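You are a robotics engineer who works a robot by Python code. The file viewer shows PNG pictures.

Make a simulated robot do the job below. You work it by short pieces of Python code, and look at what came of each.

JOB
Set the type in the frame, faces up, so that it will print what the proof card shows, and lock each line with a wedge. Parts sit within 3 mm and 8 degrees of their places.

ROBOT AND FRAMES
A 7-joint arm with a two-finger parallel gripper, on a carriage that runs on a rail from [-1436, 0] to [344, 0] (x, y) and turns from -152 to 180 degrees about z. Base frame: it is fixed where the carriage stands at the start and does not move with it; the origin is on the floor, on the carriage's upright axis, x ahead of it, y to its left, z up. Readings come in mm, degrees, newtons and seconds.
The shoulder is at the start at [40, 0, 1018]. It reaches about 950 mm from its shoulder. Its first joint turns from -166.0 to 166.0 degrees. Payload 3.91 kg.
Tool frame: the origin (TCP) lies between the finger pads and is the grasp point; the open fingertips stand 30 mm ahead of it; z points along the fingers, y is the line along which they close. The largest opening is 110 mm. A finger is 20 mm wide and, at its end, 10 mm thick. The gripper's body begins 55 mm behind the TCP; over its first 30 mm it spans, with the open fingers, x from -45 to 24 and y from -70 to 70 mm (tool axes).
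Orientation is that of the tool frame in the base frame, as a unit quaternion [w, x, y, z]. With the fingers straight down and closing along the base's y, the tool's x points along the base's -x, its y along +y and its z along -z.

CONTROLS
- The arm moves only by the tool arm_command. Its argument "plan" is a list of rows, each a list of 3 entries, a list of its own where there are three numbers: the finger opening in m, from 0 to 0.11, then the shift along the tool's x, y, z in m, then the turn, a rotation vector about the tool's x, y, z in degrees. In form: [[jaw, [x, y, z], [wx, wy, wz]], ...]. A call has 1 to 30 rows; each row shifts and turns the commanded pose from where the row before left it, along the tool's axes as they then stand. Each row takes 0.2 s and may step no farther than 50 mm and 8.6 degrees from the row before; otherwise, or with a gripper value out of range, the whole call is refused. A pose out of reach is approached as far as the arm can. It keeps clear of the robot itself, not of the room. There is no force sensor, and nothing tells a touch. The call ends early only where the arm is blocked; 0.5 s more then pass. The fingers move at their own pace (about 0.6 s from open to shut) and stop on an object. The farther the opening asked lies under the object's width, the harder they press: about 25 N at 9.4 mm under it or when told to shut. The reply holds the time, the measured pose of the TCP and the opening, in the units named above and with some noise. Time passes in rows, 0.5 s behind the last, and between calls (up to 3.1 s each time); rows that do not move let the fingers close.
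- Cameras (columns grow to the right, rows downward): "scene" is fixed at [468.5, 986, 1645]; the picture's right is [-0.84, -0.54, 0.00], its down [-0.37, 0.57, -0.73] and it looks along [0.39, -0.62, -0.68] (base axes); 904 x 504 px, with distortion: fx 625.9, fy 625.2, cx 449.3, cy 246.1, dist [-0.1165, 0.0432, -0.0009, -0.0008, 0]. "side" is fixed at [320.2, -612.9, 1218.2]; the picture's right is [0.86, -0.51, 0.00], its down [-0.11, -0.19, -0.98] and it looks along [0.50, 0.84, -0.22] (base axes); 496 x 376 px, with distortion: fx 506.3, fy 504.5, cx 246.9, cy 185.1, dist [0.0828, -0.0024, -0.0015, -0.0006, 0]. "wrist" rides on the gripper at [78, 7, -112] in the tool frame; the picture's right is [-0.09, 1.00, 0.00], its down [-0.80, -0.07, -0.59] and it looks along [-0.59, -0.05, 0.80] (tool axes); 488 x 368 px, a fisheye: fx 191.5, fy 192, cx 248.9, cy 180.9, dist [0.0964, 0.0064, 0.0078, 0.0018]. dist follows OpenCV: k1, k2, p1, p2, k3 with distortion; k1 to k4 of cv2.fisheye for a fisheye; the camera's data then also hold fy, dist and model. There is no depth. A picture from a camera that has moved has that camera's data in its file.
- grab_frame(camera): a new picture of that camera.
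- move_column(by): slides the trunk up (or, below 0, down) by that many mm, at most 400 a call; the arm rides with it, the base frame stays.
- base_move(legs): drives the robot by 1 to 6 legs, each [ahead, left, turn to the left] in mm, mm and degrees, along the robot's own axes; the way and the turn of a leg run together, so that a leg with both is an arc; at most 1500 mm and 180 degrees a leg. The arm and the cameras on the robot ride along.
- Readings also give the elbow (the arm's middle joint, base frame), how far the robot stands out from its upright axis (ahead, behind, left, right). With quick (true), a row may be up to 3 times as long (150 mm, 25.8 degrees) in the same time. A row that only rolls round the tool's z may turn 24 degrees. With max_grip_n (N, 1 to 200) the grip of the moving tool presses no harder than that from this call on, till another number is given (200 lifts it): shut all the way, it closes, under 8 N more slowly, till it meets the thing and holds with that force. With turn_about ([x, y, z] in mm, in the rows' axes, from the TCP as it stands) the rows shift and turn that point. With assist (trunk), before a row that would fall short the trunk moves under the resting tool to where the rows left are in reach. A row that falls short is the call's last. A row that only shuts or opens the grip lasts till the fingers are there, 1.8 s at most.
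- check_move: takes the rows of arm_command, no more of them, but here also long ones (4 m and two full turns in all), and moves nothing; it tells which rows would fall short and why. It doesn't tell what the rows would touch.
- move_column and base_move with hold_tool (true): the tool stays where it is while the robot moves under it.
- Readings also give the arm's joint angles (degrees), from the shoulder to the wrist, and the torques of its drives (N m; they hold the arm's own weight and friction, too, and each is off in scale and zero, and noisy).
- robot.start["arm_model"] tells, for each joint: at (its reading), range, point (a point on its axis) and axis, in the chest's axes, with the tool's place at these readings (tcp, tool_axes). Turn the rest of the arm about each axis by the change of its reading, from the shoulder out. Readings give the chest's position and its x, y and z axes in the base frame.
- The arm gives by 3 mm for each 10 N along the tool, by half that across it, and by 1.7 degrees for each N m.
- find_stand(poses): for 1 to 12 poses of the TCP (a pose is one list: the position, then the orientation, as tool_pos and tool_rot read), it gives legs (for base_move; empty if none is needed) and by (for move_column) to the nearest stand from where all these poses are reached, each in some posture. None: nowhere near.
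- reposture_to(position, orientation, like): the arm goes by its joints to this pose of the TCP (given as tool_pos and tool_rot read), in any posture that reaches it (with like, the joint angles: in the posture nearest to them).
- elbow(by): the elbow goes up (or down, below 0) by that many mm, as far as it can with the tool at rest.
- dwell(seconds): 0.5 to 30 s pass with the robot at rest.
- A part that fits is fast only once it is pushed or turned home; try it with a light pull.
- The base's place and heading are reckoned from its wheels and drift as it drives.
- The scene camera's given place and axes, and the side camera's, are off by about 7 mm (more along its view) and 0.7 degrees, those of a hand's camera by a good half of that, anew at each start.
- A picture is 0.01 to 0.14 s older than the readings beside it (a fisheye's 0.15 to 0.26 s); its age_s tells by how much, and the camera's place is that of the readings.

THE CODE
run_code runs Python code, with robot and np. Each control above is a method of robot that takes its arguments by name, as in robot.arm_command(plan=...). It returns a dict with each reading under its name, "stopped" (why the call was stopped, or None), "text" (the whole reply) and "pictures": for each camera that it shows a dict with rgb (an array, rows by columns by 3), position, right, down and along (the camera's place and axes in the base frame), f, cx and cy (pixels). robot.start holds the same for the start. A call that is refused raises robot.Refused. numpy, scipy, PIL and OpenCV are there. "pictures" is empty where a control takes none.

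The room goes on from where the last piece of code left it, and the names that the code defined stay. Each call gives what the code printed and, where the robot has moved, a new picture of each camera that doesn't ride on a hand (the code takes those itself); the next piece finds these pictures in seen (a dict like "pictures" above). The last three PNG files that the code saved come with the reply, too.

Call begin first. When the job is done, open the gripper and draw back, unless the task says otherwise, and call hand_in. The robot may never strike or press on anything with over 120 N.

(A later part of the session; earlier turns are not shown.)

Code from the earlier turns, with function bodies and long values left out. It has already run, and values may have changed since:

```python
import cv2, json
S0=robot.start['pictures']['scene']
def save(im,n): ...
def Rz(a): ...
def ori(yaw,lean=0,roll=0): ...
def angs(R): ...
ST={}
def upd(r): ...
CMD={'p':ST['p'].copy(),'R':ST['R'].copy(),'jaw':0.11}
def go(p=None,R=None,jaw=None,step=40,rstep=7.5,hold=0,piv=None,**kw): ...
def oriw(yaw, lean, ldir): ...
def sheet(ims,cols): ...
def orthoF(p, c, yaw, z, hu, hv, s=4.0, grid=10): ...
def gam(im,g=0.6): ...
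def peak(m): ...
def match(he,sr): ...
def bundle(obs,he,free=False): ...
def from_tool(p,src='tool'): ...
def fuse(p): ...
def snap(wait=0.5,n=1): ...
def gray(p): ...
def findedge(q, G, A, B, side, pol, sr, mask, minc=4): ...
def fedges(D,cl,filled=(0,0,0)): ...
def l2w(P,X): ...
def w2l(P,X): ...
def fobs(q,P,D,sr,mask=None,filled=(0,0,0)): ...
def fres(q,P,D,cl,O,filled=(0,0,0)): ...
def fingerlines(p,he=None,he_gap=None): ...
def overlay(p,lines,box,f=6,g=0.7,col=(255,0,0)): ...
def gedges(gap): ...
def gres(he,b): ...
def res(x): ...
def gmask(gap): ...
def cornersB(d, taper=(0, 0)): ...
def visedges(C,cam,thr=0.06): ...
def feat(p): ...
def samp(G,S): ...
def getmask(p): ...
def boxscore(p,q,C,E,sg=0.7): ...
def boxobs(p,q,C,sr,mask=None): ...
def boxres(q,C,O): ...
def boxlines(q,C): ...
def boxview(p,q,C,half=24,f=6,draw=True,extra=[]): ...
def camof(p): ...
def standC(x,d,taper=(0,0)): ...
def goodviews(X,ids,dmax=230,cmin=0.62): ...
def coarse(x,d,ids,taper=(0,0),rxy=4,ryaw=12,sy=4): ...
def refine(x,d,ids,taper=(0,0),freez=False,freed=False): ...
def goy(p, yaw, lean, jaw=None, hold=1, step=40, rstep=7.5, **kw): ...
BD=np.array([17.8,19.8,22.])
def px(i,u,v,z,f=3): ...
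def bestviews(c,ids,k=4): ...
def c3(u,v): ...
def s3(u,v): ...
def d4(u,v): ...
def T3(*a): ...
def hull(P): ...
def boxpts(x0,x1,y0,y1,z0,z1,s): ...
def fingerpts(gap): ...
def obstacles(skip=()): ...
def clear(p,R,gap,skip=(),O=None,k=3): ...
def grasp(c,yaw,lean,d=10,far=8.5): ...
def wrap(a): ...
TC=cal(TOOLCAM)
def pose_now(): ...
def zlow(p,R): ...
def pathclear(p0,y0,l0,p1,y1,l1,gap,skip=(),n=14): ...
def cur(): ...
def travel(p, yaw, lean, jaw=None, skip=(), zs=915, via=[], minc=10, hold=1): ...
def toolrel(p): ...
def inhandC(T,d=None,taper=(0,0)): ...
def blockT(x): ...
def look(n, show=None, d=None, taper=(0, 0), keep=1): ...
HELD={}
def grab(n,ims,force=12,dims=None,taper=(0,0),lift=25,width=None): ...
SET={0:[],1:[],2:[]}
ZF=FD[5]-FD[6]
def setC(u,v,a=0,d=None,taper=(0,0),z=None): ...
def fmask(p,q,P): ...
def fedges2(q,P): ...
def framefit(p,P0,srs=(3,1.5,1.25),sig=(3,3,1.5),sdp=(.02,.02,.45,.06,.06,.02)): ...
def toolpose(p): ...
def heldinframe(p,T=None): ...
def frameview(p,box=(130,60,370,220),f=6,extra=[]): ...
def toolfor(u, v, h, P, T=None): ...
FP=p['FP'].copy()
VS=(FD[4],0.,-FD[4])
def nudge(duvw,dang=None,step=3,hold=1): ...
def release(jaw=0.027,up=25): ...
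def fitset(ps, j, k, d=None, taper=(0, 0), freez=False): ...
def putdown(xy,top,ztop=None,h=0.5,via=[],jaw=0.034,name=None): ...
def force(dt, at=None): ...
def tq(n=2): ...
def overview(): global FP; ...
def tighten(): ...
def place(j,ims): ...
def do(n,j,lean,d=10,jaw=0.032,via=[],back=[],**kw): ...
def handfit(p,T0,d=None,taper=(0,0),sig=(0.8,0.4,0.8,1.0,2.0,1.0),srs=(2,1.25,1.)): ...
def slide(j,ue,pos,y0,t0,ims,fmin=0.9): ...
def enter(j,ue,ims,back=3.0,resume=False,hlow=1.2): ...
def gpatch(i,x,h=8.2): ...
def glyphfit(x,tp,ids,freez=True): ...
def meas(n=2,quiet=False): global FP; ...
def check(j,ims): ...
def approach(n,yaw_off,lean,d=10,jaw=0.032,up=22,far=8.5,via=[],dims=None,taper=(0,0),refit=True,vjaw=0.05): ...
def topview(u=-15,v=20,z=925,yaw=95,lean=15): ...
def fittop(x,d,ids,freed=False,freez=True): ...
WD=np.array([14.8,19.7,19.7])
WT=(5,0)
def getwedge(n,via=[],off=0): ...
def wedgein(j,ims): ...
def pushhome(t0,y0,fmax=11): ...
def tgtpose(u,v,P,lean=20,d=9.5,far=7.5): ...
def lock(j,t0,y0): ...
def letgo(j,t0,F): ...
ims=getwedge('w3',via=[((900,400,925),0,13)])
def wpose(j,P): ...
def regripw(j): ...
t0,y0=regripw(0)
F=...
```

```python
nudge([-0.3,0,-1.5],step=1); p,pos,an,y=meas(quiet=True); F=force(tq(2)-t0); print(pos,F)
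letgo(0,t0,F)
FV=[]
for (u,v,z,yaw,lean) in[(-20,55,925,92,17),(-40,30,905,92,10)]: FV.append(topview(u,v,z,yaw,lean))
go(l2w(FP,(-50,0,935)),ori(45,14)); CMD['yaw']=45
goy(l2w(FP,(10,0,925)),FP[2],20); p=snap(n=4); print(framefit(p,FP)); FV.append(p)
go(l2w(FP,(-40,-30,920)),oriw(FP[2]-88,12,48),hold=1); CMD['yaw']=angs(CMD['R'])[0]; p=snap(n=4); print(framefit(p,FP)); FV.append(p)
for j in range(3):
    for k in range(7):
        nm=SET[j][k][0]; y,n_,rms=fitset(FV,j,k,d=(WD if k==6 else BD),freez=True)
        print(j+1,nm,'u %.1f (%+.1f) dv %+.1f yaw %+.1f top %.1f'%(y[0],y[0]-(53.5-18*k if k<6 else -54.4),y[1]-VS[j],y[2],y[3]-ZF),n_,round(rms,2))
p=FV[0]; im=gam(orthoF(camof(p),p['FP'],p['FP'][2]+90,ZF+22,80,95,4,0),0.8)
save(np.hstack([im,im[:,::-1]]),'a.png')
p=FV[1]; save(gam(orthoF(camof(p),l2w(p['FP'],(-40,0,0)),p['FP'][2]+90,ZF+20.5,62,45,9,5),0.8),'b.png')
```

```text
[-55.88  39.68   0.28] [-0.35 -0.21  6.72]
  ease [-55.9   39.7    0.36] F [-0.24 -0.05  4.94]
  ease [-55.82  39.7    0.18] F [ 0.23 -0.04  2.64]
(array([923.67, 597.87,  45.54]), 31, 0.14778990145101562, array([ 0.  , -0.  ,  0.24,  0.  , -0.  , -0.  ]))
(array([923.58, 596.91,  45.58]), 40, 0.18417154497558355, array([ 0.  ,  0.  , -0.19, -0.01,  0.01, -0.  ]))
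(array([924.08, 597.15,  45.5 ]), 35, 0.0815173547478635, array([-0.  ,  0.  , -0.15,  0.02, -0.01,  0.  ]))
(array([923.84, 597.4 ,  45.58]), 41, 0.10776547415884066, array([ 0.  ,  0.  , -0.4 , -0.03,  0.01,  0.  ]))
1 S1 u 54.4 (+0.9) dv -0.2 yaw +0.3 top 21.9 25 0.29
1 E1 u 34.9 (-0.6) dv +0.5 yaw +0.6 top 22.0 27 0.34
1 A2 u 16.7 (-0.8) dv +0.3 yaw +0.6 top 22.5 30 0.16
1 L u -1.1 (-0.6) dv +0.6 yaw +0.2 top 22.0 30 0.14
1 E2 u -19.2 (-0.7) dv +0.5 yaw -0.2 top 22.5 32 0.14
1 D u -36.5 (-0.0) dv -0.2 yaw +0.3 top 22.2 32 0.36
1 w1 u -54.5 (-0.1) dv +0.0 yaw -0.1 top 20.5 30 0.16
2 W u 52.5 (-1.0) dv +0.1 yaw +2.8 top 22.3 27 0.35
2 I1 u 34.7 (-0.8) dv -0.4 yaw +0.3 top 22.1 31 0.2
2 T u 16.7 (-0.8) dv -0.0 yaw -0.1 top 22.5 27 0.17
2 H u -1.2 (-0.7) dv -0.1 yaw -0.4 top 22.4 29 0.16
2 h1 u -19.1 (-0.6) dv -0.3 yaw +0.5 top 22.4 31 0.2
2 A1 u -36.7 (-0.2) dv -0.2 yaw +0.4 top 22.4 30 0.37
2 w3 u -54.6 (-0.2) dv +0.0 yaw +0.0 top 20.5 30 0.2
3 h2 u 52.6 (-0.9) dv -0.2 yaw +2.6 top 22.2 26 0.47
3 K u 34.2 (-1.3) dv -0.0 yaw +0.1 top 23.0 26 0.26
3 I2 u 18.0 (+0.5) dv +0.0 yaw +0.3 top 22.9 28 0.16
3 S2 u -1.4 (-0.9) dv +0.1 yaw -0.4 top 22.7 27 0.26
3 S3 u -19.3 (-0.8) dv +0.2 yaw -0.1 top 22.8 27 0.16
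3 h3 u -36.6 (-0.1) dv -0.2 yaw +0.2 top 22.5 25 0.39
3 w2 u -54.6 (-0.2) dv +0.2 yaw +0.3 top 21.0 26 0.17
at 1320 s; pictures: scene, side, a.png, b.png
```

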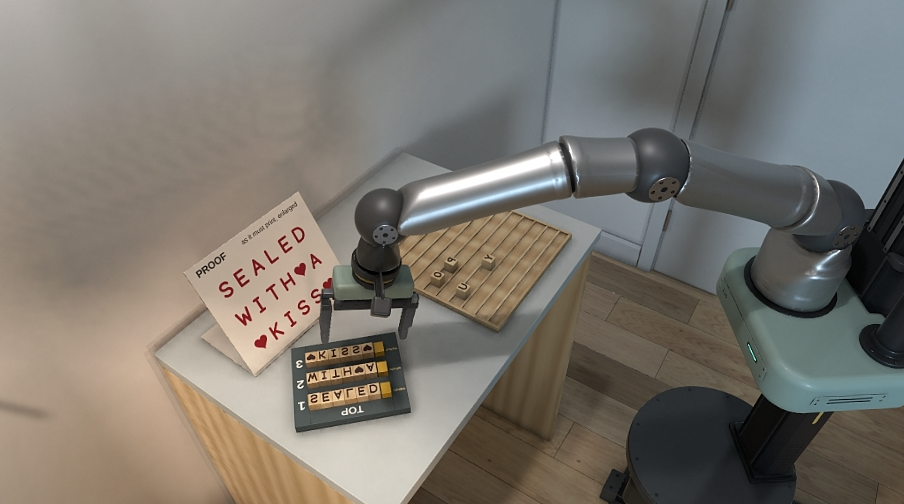

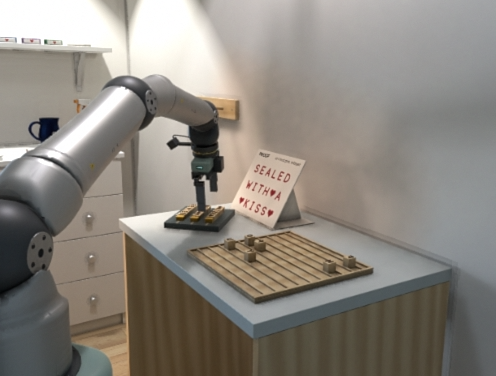

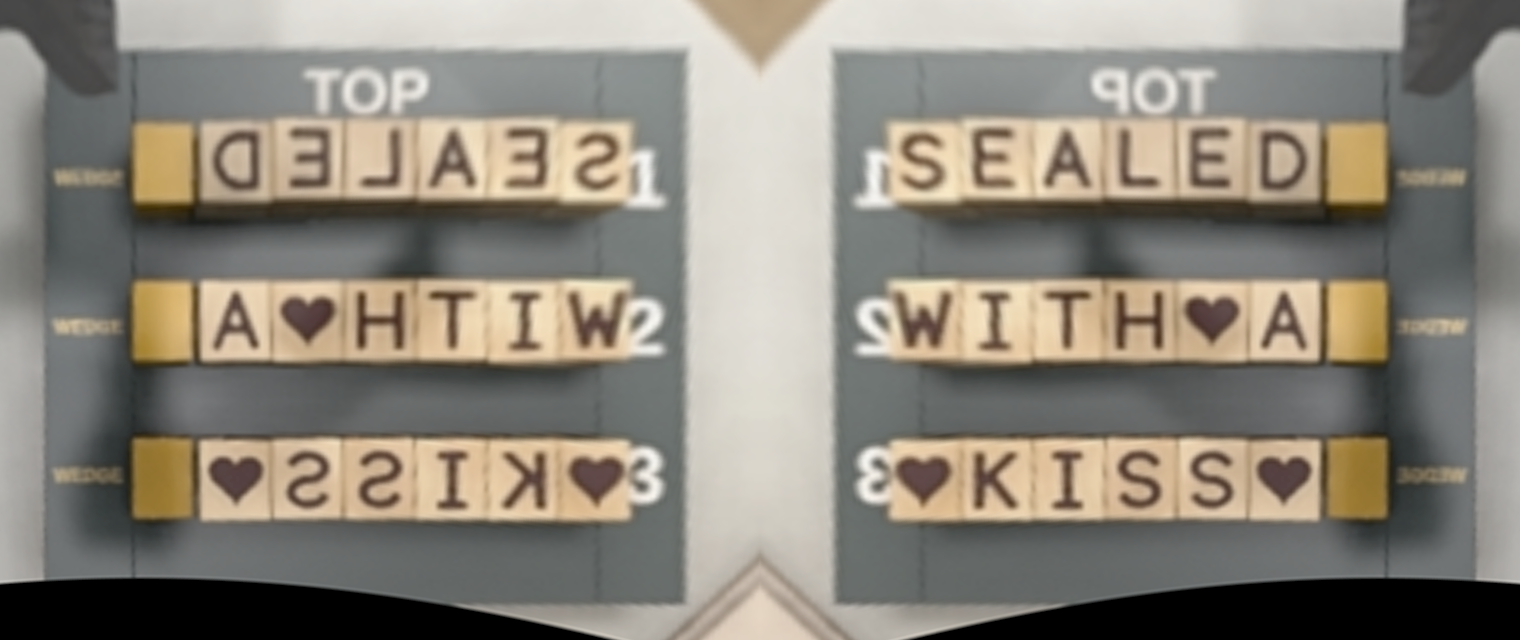

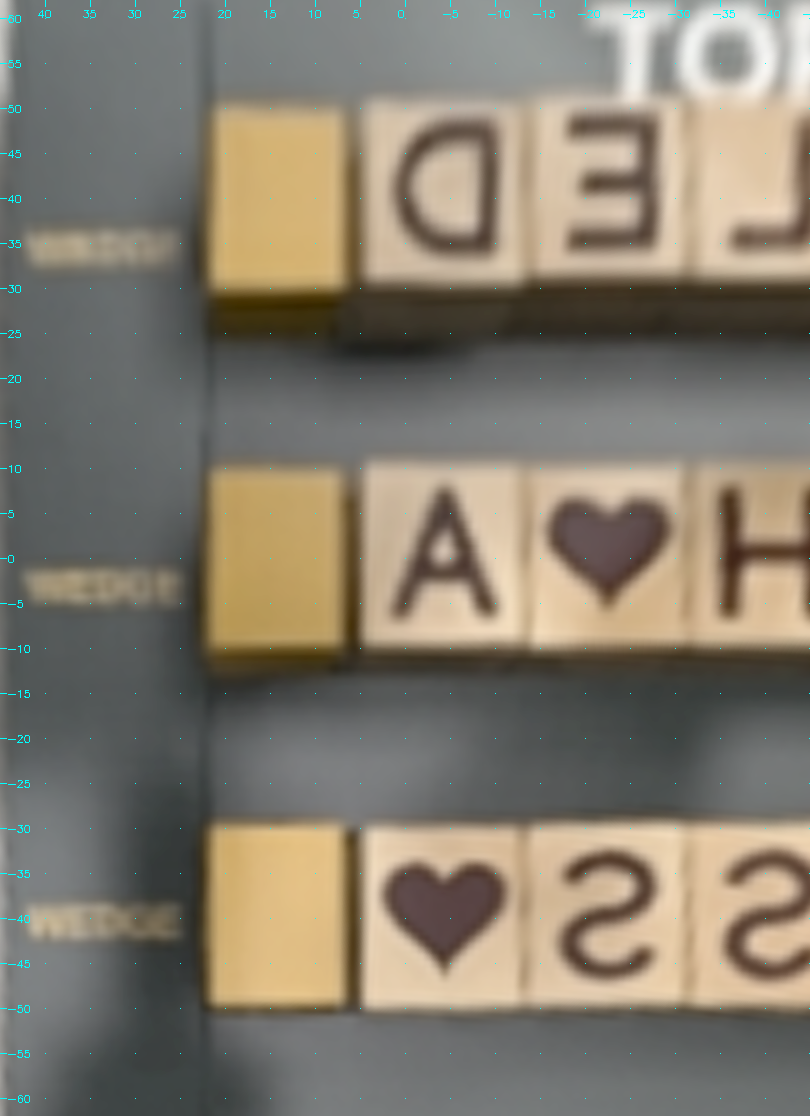

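```python
go(l2w(FP,(-90,-20,960)),ori(20,8)); CMD['yaw']=20
goy((720,200,1060),25,0,jaw=0.11); goy((700,-60,1080),0,0); upd(robot.dwell(seconds=2)); print(ST['p'],ST['gap'],ST['q'])
s1=robot.grab_frame(camera='scene')['pictures']['scene']['rgb']
box=(slice(140,460),slice(150,620))
save(np.vstack([cv2.resize(i[box],None,fx=2,fy=2,interpolation=cv2.INTER_CUBIC) for i in(S0['rgb'],s1)]),'a.png')
ims=[];ims2=[]
for j,k in((0,0),(2,3),(2,4),(1,1),(2,2),(1,3)):
    p=FV[3] if j==0 else FV[0]; nm,u,v,a=SET[j][k]
    I=gam(orthoF(camof(p),l2w(p['FP'],(53.2-18*k,v,0)),p['FP'][2]+90,ZF+23,11,11,11,0),0.9); ims.append(I); ims2.append(np.ascontiguousarray(I[::-1,::-1]))
save(sheet(ims+ims2,6),'b.png')
```

```text
[ 700.4  -58.8 1079.9] 110.1 [ 23.9  -8.1 -23.  121.9  -3.5  65.6 -10.3]
at 1328 s; pictures: scene, side, a.png, b.png
```

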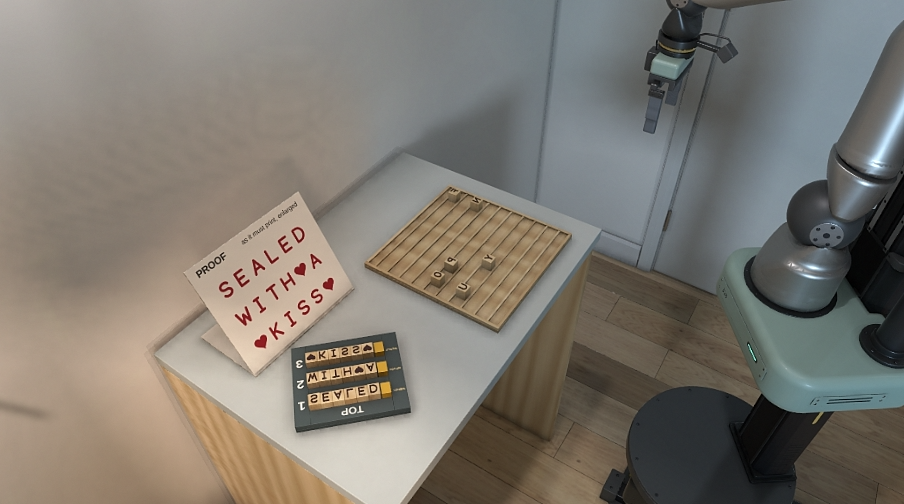

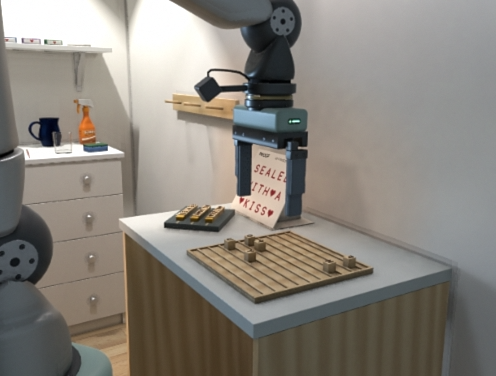

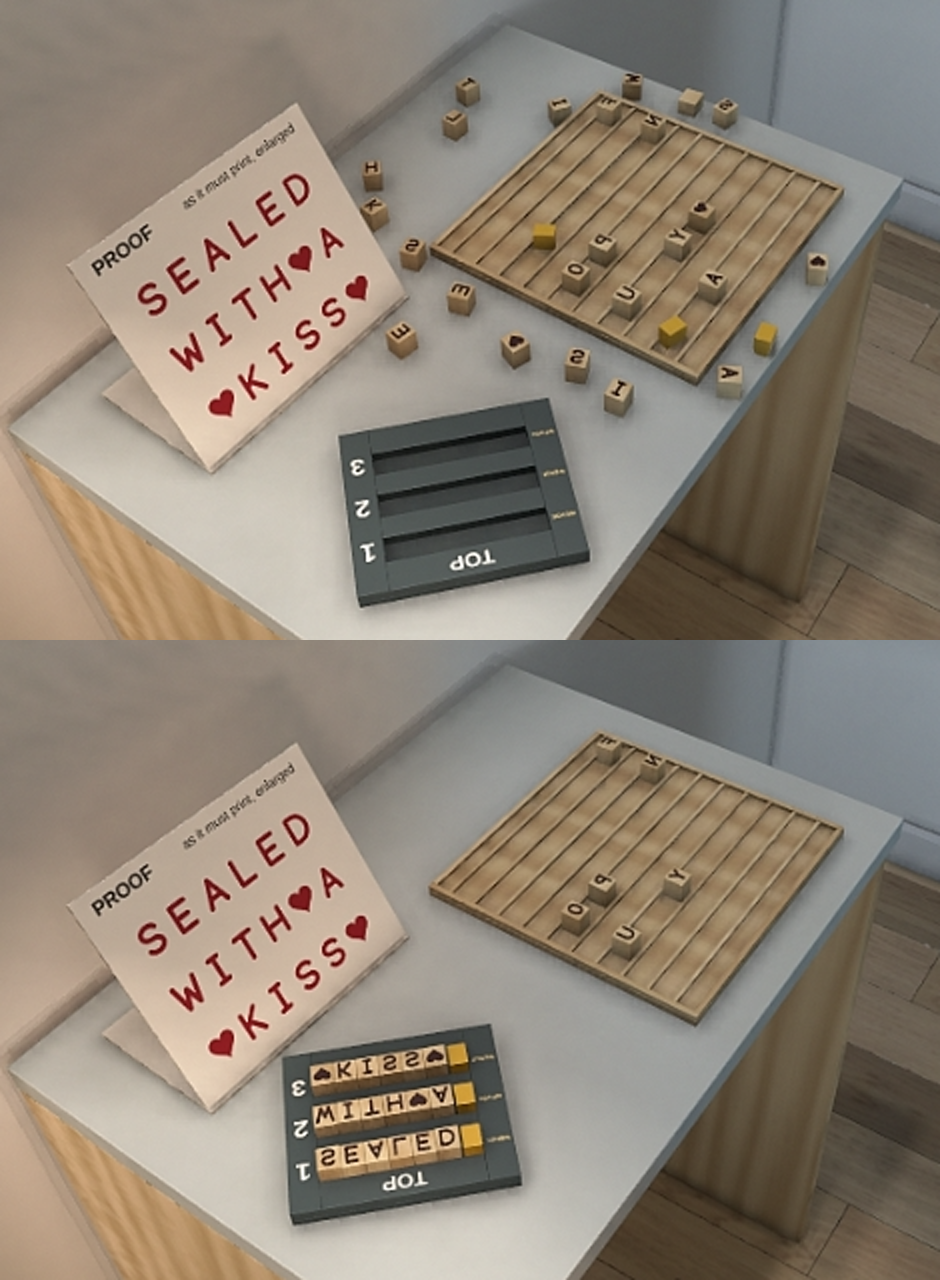

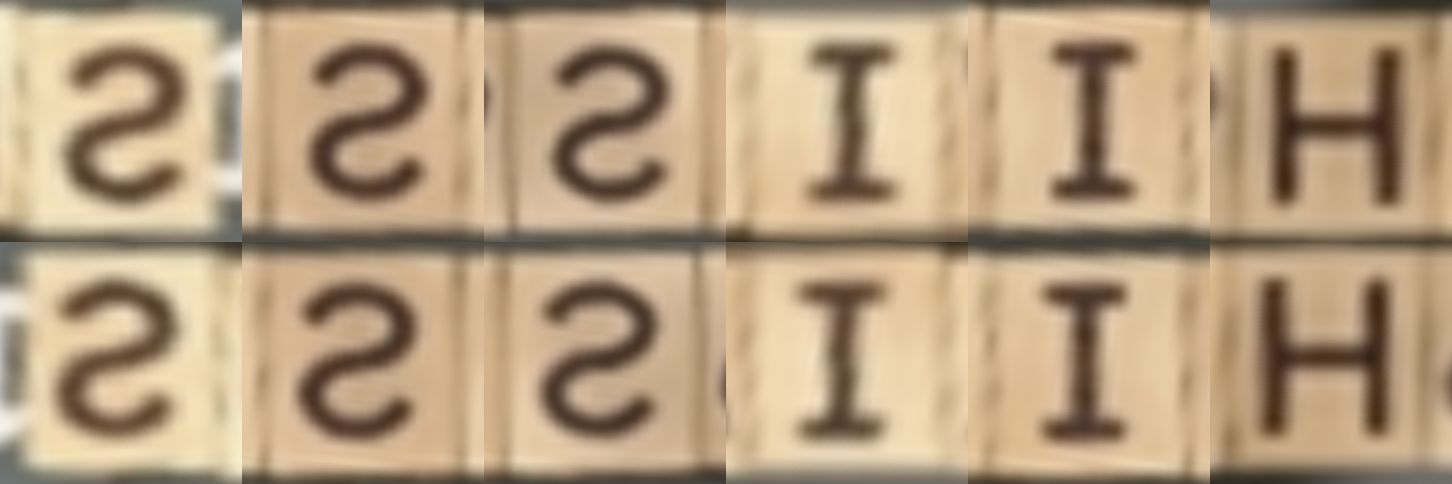

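Request:
hand_in()

```text
Handed in.
```

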